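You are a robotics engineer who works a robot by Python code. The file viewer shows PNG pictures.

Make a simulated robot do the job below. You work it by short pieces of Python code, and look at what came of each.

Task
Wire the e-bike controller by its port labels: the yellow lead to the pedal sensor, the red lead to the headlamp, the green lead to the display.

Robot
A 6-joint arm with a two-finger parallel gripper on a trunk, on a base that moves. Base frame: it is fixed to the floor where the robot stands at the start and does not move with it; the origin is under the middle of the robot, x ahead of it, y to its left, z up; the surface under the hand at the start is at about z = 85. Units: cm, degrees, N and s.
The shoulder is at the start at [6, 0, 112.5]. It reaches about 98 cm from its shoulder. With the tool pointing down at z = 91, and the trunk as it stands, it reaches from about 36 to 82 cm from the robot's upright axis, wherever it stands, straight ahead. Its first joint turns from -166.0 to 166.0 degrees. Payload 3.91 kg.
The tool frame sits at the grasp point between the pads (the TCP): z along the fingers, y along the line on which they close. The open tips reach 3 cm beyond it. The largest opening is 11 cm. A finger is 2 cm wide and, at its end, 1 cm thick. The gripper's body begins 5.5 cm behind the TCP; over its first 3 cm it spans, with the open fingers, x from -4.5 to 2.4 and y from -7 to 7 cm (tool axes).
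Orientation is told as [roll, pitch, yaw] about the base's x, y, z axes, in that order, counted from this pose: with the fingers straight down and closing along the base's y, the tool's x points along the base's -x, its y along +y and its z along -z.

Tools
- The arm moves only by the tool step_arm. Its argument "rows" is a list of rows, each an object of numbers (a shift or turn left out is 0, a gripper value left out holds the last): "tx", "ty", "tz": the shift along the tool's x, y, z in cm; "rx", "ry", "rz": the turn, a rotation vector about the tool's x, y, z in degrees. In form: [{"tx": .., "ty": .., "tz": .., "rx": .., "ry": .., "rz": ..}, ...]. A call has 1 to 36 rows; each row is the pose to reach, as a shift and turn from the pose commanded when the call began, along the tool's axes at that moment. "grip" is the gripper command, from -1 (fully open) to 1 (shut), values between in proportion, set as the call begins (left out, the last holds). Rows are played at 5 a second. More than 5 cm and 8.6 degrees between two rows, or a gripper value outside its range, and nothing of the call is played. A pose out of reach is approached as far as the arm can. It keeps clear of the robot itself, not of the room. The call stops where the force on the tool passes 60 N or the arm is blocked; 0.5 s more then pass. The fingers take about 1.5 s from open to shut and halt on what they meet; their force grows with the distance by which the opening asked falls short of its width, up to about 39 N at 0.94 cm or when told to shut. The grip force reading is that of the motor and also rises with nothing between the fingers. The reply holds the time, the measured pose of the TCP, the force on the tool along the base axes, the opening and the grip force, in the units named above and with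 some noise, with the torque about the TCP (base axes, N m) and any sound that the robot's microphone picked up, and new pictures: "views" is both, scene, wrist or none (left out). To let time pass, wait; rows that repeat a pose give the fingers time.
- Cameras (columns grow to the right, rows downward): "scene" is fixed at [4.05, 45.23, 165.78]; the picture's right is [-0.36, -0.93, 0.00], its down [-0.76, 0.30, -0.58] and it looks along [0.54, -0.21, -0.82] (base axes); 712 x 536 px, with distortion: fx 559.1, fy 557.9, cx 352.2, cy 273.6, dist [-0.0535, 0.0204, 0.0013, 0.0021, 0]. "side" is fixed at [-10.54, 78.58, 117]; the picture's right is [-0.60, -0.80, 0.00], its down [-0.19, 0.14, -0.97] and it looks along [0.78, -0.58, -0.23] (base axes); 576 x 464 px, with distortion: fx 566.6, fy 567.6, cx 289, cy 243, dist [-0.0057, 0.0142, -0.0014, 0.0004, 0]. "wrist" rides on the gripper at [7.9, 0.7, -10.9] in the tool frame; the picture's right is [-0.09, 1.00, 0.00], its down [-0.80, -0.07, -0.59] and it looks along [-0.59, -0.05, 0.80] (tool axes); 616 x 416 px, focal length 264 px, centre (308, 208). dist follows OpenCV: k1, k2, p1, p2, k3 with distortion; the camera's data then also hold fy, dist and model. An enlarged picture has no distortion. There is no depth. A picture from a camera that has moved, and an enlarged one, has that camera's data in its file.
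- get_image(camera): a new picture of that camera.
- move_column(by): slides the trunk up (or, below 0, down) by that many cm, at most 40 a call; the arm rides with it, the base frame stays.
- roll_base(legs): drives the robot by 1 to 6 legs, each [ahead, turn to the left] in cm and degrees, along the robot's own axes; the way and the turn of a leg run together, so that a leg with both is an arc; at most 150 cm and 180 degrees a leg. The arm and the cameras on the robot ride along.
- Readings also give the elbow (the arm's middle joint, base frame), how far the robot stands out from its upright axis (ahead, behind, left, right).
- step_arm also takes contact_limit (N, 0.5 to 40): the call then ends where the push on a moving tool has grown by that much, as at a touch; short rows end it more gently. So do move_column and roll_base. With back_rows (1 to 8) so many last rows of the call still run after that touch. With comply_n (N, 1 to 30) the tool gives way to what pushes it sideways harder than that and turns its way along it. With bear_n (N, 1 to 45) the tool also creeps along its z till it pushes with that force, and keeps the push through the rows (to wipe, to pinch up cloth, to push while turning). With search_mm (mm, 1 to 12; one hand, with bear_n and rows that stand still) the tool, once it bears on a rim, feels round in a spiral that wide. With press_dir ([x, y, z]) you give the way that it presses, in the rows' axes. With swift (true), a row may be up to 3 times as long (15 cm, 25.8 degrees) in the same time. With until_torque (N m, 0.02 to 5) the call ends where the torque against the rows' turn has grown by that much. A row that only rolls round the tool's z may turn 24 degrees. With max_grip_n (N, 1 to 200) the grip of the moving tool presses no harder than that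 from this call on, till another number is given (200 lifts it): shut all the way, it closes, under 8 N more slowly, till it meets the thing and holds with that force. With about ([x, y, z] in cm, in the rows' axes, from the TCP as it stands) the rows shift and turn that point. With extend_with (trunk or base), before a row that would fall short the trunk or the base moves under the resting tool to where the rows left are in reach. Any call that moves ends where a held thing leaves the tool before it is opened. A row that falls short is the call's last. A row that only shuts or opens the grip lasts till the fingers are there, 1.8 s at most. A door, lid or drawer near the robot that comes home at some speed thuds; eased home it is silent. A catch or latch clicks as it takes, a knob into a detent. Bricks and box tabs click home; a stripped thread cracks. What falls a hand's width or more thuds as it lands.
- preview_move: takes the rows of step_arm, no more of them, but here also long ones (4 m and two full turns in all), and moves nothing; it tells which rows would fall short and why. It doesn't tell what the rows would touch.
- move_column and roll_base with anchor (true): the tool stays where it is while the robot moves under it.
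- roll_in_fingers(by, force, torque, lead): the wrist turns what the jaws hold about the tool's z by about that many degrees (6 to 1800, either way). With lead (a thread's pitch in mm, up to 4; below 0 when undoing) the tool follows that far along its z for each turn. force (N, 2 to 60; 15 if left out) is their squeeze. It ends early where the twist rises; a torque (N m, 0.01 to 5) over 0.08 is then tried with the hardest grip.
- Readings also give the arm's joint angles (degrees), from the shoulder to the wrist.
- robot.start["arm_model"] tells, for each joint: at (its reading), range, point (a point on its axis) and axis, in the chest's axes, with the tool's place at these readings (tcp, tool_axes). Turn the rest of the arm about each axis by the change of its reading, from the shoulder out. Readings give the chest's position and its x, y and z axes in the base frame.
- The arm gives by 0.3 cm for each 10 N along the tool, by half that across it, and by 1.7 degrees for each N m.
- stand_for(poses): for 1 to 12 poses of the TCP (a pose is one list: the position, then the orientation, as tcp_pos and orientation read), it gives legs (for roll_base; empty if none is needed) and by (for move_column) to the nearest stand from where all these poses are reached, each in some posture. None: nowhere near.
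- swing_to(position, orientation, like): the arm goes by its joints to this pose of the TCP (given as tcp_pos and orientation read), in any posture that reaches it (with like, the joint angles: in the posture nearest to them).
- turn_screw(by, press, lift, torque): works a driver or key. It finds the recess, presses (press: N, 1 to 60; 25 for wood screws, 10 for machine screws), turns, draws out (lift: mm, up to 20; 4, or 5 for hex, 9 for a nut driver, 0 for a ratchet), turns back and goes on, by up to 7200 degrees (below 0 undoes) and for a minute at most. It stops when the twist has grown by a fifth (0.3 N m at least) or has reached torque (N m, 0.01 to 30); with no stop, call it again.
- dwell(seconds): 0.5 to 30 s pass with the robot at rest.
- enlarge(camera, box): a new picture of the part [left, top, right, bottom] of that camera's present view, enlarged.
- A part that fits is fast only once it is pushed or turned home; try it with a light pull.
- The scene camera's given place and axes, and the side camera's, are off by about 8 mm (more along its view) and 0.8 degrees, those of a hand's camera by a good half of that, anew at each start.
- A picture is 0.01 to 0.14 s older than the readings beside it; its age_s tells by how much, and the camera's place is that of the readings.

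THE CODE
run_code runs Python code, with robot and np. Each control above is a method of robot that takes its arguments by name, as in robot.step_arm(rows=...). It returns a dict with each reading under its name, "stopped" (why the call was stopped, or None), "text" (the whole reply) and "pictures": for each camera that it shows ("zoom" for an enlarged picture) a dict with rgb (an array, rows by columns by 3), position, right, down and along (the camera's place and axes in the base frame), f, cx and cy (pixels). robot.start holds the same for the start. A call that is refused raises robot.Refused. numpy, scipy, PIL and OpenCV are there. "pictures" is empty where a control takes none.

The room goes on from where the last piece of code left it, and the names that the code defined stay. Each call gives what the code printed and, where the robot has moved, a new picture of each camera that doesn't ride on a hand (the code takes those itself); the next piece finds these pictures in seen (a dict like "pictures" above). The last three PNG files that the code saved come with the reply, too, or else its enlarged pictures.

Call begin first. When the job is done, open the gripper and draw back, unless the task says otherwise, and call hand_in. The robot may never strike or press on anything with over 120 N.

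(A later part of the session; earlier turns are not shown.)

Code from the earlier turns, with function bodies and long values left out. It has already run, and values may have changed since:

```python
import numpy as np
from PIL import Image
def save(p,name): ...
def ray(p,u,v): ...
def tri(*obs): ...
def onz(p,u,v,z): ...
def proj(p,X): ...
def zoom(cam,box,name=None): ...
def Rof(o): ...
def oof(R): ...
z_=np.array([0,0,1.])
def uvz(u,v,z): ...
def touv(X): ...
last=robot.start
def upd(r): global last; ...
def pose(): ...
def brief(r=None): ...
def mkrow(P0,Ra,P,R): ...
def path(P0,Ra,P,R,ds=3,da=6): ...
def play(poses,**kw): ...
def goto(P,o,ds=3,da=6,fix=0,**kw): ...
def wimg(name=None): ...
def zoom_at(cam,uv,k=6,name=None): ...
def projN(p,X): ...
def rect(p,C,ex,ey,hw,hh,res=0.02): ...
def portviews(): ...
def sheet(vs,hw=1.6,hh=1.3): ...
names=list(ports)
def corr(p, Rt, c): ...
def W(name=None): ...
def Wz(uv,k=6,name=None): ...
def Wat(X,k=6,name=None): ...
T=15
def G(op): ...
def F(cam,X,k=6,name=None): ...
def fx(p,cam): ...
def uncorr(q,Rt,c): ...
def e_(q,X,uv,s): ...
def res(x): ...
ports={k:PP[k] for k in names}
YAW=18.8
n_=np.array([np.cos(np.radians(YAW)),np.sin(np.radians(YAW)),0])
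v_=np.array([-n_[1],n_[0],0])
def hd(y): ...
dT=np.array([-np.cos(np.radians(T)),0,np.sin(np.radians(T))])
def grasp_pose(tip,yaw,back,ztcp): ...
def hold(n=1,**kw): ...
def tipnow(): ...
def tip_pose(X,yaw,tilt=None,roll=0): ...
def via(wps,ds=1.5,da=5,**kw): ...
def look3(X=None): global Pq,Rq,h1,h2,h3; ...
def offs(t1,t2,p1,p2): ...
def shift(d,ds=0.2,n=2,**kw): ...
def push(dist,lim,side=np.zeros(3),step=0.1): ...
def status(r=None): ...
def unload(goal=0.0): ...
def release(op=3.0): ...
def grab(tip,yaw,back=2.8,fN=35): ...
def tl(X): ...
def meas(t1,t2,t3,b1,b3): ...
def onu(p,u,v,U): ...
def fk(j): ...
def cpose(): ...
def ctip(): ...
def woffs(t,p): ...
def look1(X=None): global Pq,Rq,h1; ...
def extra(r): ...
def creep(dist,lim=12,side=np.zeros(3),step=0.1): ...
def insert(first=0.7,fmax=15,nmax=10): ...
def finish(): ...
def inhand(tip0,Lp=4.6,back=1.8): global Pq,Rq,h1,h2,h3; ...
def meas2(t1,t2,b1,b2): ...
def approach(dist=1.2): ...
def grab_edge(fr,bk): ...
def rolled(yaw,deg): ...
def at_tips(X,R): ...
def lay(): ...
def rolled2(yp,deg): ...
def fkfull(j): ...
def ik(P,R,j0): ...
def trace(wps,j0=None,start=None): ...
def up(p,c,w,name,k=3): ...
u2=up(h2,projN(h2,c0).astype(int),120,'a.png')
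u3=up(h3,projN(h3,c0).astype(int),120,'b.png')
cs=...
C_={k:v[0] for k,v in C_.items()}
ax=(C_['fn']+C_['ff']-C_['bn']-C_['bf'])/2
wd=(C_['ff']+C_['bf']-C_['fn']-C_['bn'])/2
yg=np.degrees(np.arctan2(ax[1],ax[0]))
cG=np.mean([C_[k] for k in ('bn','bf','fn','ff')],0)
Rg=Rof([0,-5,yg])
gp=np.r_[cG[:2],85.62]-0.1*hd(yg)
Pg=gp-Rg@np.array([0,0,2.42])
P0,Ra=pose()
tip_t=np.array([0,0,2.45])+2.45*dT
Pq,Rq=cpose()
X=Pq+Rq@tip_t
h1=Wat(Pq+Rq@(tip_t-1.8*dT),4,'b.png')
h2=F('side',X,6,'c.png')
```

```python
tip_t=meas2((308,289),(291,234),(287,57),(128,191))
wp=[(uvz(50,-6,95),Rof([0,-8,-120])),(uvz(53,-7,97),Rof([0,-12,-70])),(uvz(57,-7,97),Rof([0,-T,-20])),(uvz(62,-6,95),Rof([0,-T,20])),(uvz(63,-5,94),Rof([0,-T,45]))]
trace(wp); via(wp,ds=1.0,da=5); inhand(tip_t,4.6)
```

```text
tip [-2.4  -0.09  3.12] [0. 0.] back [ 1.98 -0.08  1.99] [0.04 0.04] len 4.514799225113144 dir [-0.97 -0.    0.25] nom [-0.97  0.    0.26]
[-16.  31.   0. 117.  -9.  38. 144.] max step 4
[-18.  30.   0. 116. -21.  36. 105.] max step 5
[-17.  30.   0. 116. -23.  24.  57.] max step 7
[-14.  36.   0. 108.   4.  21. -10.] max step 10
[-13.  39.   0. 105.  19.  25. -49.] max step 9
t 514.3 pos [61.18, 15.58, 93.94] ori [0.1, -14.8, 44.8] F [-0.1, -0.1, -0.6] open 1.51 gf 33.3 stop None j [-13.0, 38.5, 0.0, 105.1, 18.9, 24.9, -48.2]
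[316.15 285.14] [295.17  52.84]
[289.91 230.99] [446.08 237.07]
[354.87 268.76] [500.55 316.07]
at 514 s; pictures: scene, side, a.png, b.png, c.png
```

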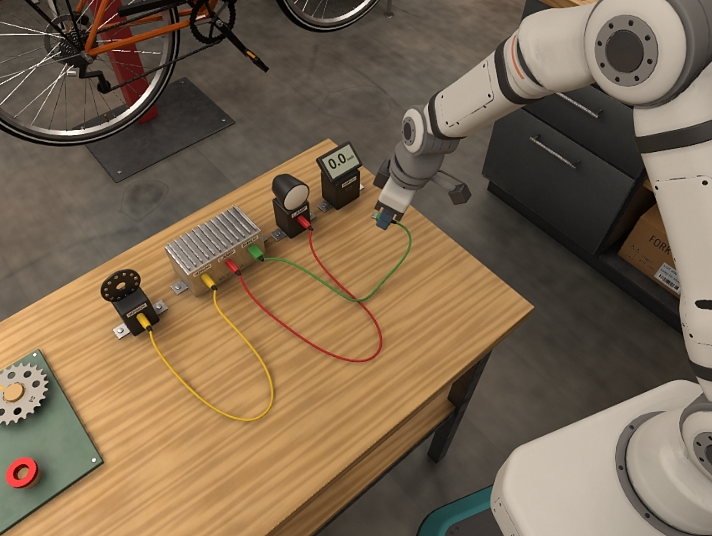

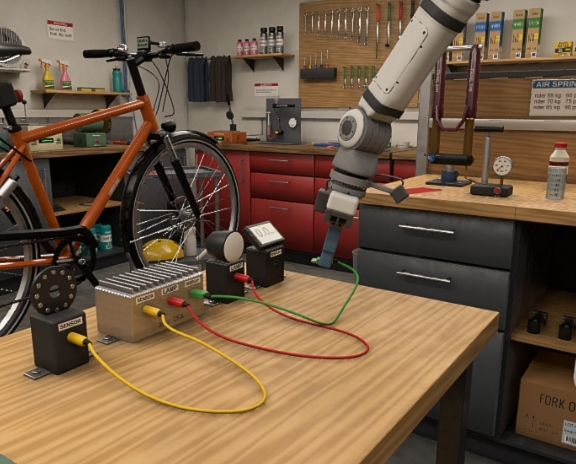

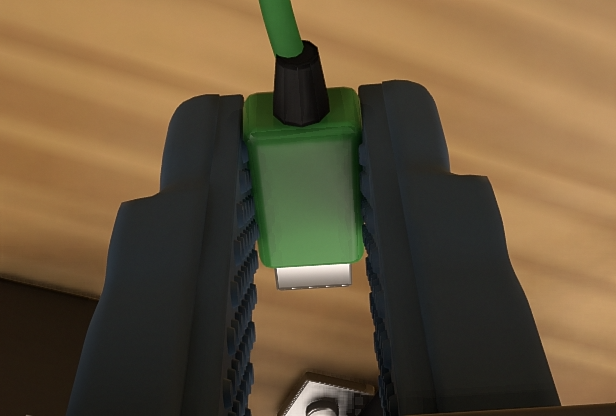

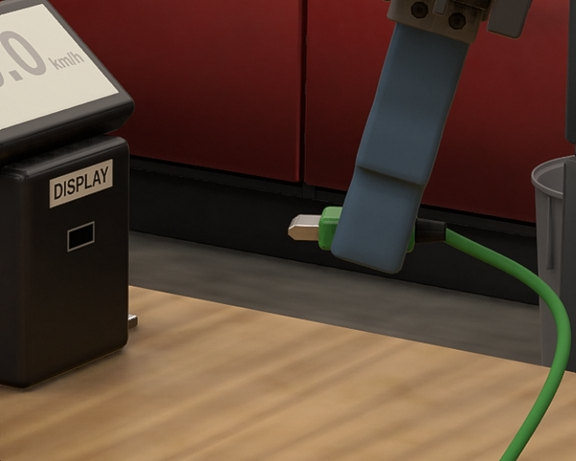

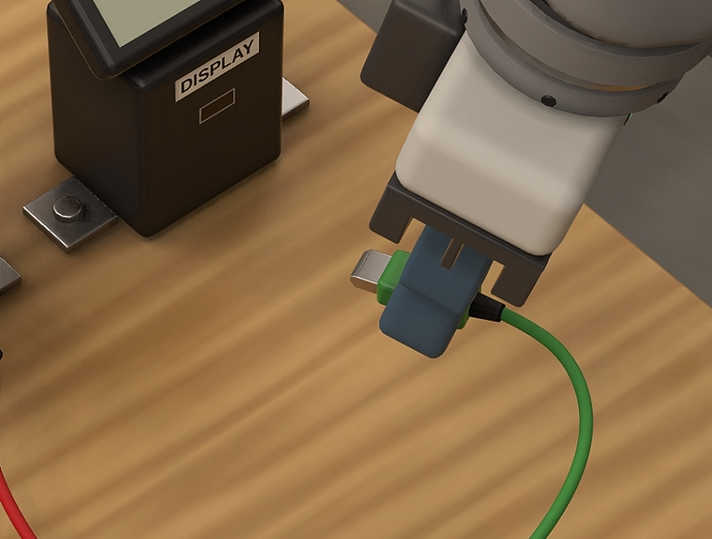

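```python
t2=meas2((315,286),(291.5,227),(296,52),(445,232)); tip_t=(tip_t+t2)/2
tgt=ports['D']
via([tip_pose(tgt-7*n_+0.5*z_,YAW+3)],ds=1.0); approach(); h2=F('side',tgt-2*n_+2*z_,6,'b.png')
```

```text
tip [-2.37 -0.11  3.01] [0.02 0.02] back [ 2.03 -0.08  1.81] [0.07 0.07] len 4.5575740995497 dir [-0.97 -0.01  0.26] nom [-0.97  0.    0.26]
t 518.9 pos [68.93, 17.0, 91.68] ori [-0.5, -14.8, 18.8] F [0.5, 0.1, 0.8] open 1.5 gf 33.7 stop None j [-15.1, 48.0, 0.0, 89.8, 1.3, 27.3, -4.9]
tip [307.28 208.45] port [306.96 297.57] [-1.29  0.08 -0.21]
at 519 s; pictures: scene, side, a.png, b.png
```

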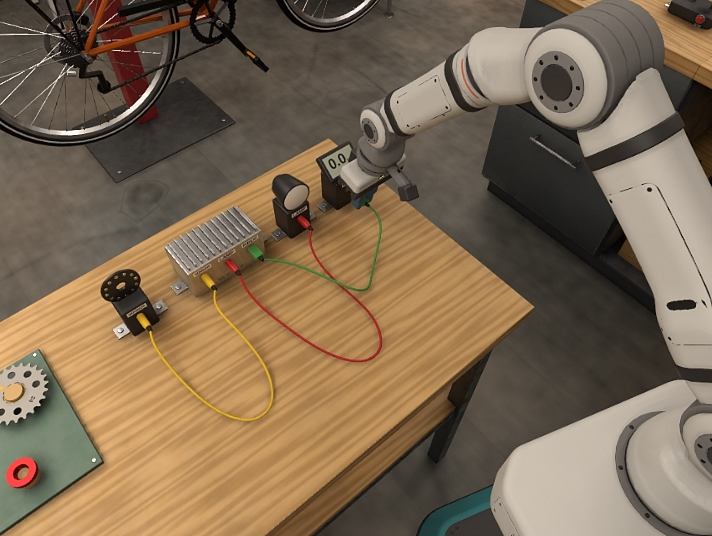

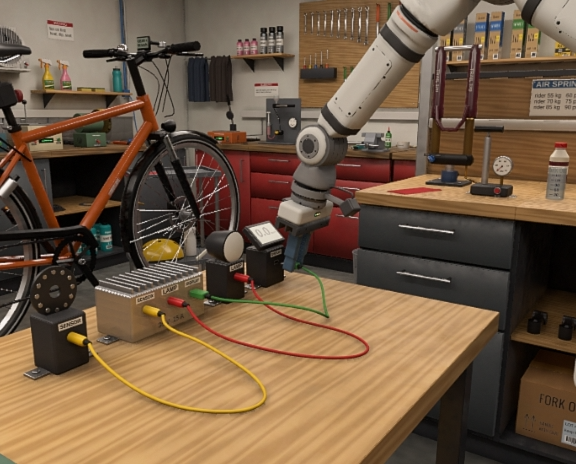

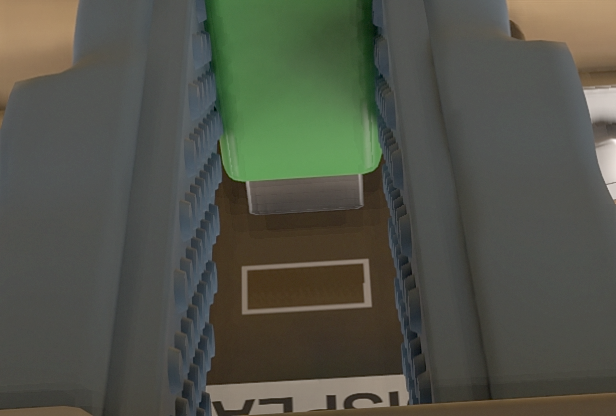

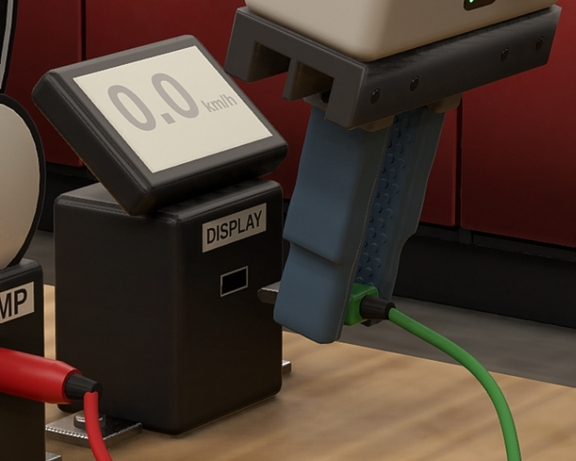

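```python
e=woffs((307,206),(306.5,286.5))
e2=offs((362,203),(258,296),(365,283),(222.5,286))
shift(-(e+e2)/2-0.45*n_,n=1); upd(robot.dwell(seconds=0.6)); look1(); h2=F('side',tgt-2*n_+2*z_,6,'b.png')
```

```text
tip-port [-1.29  0.08 -0.09] by camera place [-1.29  0.08 -0.21] by reading [-1.35 -0.11 -0.11]
res [0.03 0.03] [0.07 0.07] tip-port uvz [-1.34  0.   -0.08] port dev [-0.05  0.67 -0.04] tip tool [-2.32  0.5   2.95]
tip [307.25 208.45] port [308.07 230.16] [-0.33  0.01 -0.03]
at 521 s; pictures: scene, side, a.png, b.png
```

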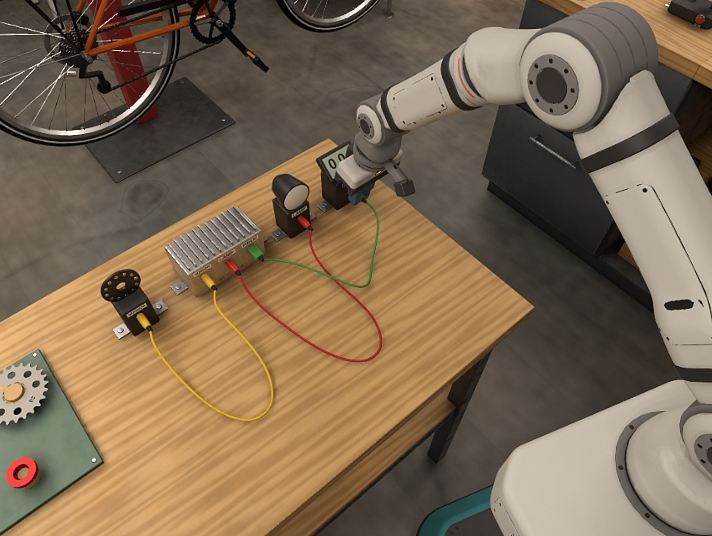

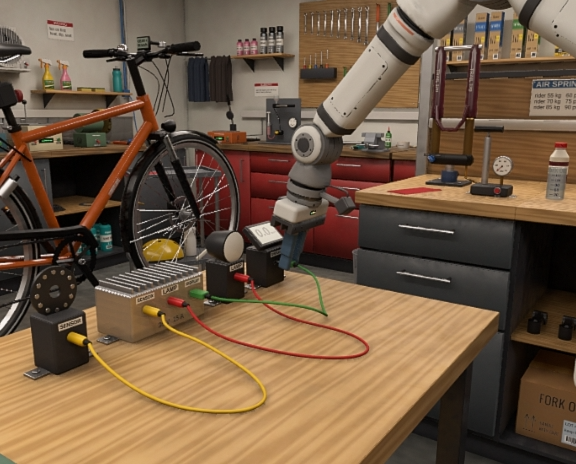

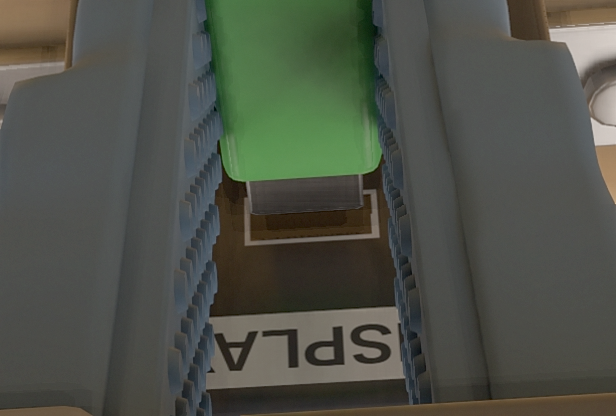

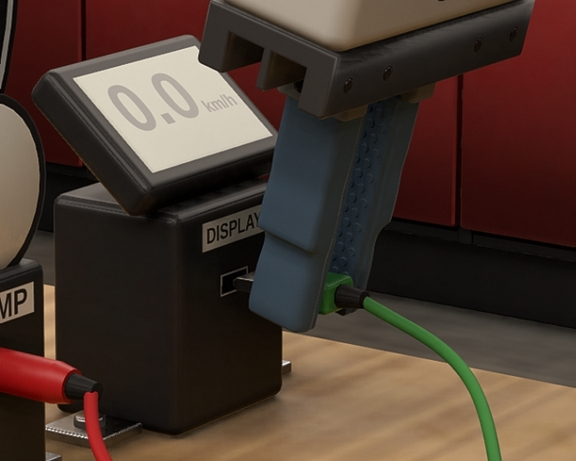

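```python
e=woffs((307,206),(311.5,217))
e2=offs((362,203),(233,285),(373,214),(222.5,286))
em=(e+e2)/2; shift(-(em-n_*(em@n_)),n=1); upd(robot.dwell(seconds=0.5))
print(insert(0.7)); look1(tgt-0.8*n_); h2=F('side',tgt-2*n_+2*z_,6,'b.png')
```

```text
tip-port [-0.33 -0.03  0.12] by camera place [-0.33  0.01 -0.03] by reading [-0.27  0.03  0.1 ]
res [0.04 0.04] [0.06 0.06] tip-port uvz [-0.3  -0.12  0.07] port dev [-0.09  0.73 -0.02] tip tool [-2.34  0.5   2.97]
STOPPED stopped in row 5: the force on the tool changed by as much as was asked; the commanded pose now lies on the row's line, as far along as the tool got
tip [ 0.06  0.13 -0.11] F [0.03 0.15 0.69] [-0.5, -14.9, 18.8] 1.5 ["stopped in row 5: the force on the tool changed by as much as was asked; the commanded pose now lies on the row's line, as far along as the tool got"]
tip [ 0.14 -0.03 -0.05] F [-1.4   0.11  0.59] [-0.5, -14.8, 18.8] 1.5 []
tip [ 0.25  0.01 -0.02] F [-4.01  0.11  1.31] [-0.4, -14.6, 18.9] 1.5 []
tip [0.41 0.03 0.04] F [-6.97  0.08  1.33] [-0.4, -14.5, 18.9] 1.5 []
tip [ 0.48  0.12 -0.17] F [-10.75   0.29   1.98] [-0.4, -14.4, 19.0] 1.5 []
tip [0.92 0.19 0.01] F [-9.02  0.29  1.79] [-0.4, -14.5, 19.0] 1.5 ['heard: snap']
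tip [ 1.08  0.11 -0.08] F [-12.09   0.33   1.32] [-0.3, -14.1, 18.9] 1.5 []
tip [ 0.99  0.15 -0.05] F [-18.95  -0.33   0.1 ] [-0.4, -13.6, 18.8] 1.5 []
True
tip [334.23 322.05] port [314.67 263.  ] [ 0.99  0.15 -0.05]
at 536 s; pictures: scene, side, a.png, b.png
```

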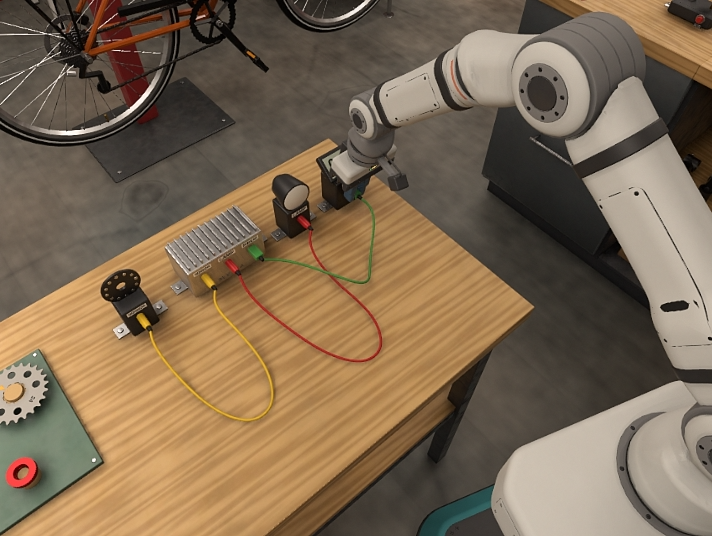

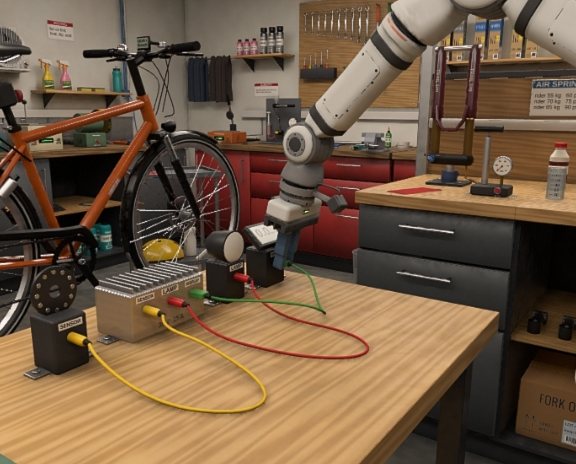

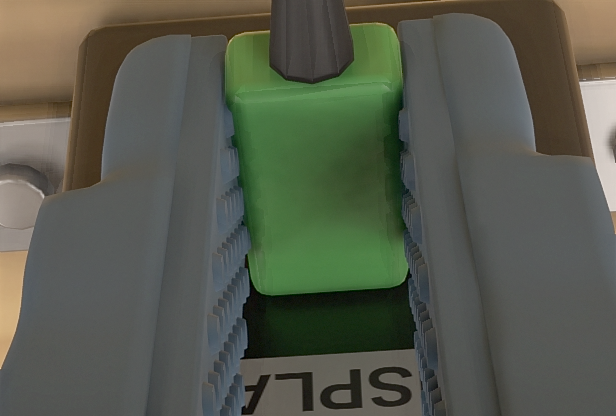

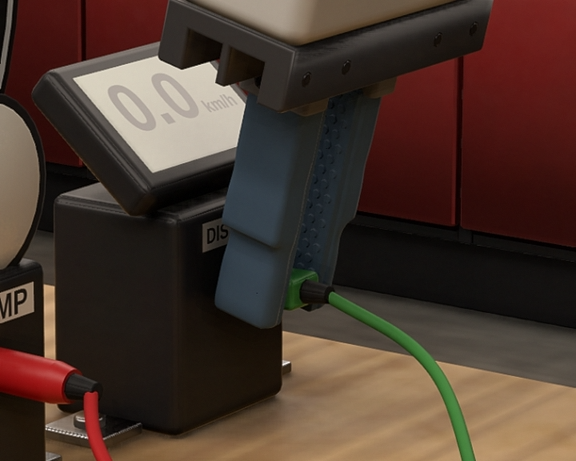

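```python
finish()
via([(uvz(66,-6,104),Rof([0,-T,YAW]))],ds=2); hold(6,grip=-1)
shots={}
for vv,ks in ((0,['L','D']),(21,['cS','cL','cD']),(33,['S'])):
    via([(uvz(74,vv,107),Rof([0,0 if vv<30 else -8,YAW]))],ds=2.5); upd(robot.dwell(seconds=0.6)); print(last['stopped'],touv(pose()[0]))
    for k in ks: shots[k]=Wat(ports[k]-1.5*n_,6)
Image.fromarray(np.hstack([(255*(rect(shots[k],ports[k]-1.5*n_,-v_,-n_,2,3.6)/255.)**0.7).astype(np.uint8) for k in names])).save('a.png')
```

```text
tip [ 1.07  0.01 -0.08] F [-14.14  -1.4    1.02] [-0.4, -14.1, 18.8] 1.5 []
tip [ 0.97  0.14 -0.09] F [-7.06 -0.84 -0.68] [-0.4, -14.4, 18.8] 1.5 []
tip [ 1.02 -0.07 -0.02] F [-2.11 -1.77 -0.62] [-0.4, -14.7, 18.7] 1.5 []
tip [1.01 0.02 0.01] F [ 1.28 -2.03  0.51] [-0.4, -15.0, 18.7] 1.5 []
tip [ 0.96 -0.   -0.03] F [ 3.   -0.19  0.4 ] [-0.4, -15.1, 19.0] 1.5 []
tip [ 1.07 -0.02 -0.06] F [ 1.7  -1.92  0.91] [-0.4, -15.0, 18.9] 1.5 []
t 548.0 pos [69.03, 17.01, 96.63] ori [-0.1, -14.6, 18.7] F [0.5, -0.4, -0.2] open 2.96 gf 0.0 stop None j [-14.9, 43.7, 0.0, 89.2, 1.6, 32.6, -5.0]
None [ 74.12  -0.02 107.13]
None [ 73.96  20.94 106.79]
None [ 73.54  33.22 107.06]
at 559 s; pictures: scene, side, a.png
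```

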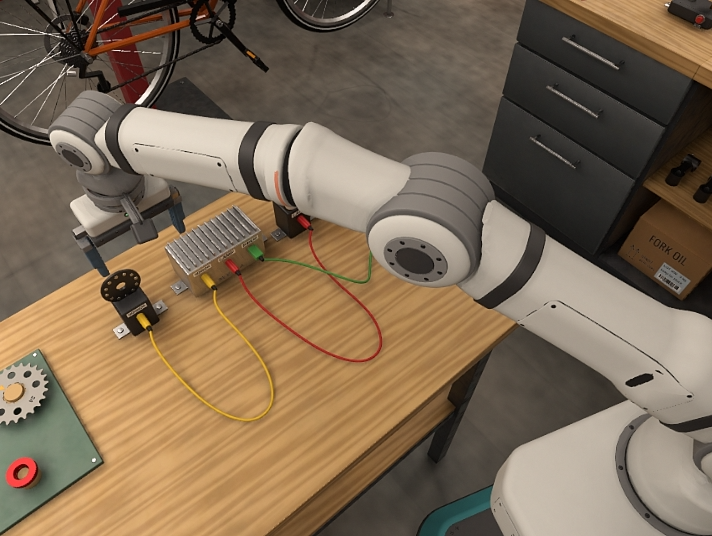

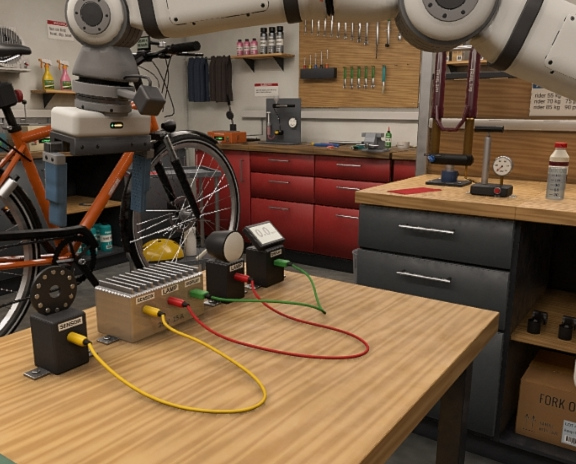

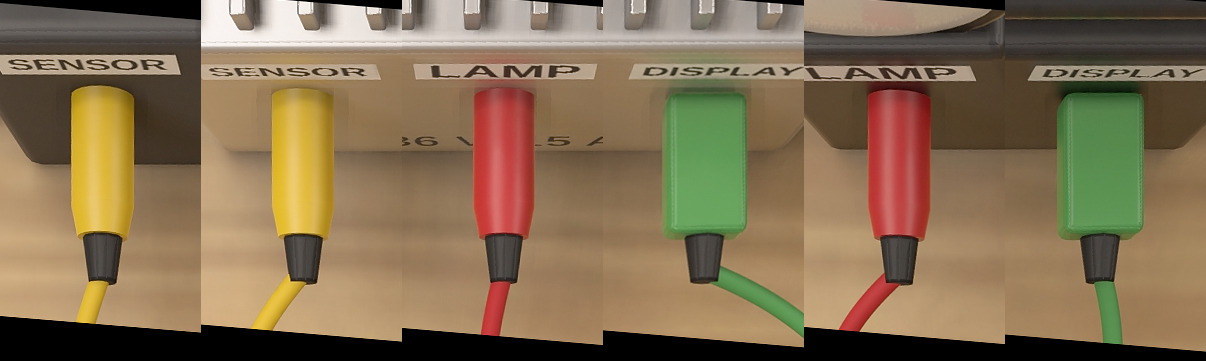

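```python
via([(uvz(60,22,114),Rof([0,0,10])),(np.array([41.1,21.4,121.5]),Rof([0,0,0]))],ds=2.5); r=upd(robot.dwell(seconds=5)); brief(); print(extra(r))
zoom('side',[15,215,385,430],'a.png'); zoom('scene',[90,130,420,430],'b.png');
```

```text
t 568.3 pos [41.38, 21.45, 121.83] ori [0.0, 0.2, 0.3] F [0.7, -0.4, 0.5] open 10.98 gf 0.0 stop None j [-31.2, 2.4, 0.0, 108.9, 0.0, 68.8, 30.8]
[]
at 568 s; pictures: scene, side, a.png, b.png
```

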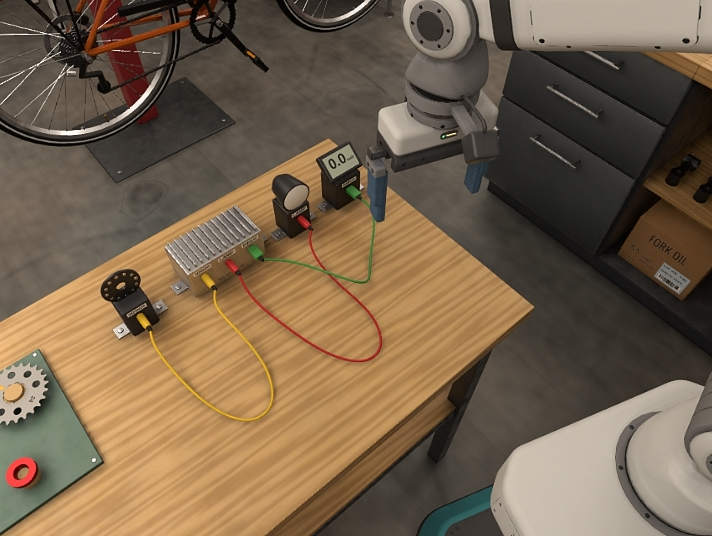

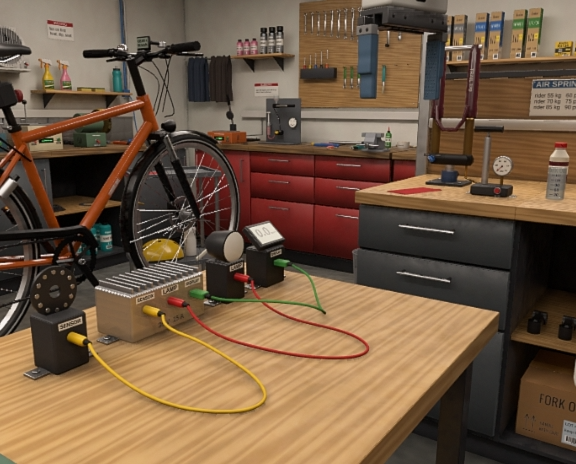

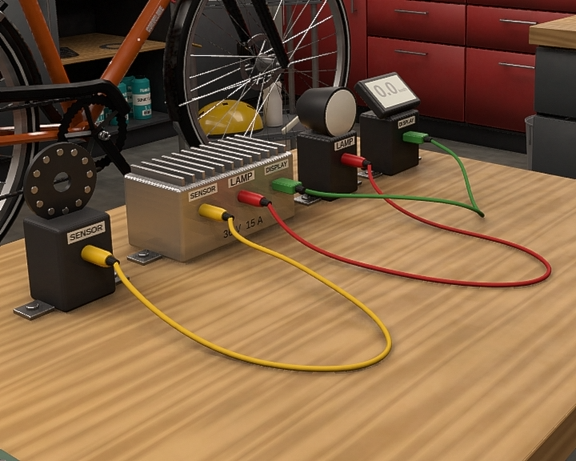

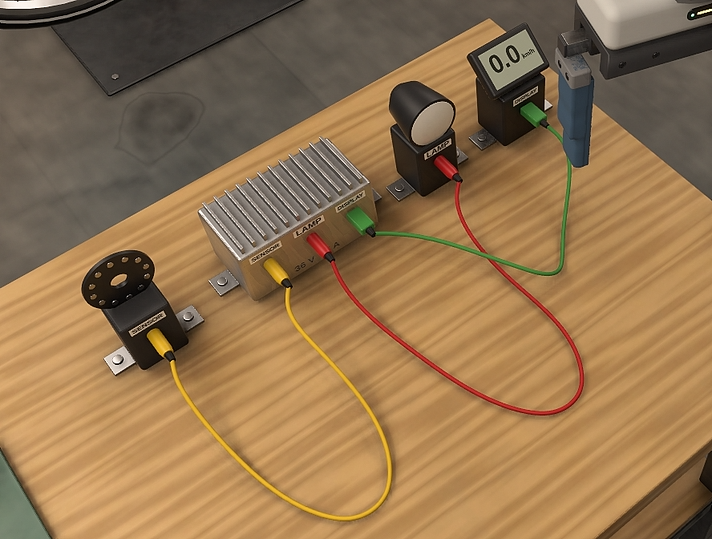

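Request:
hand_in()

```text
Handed in.
```

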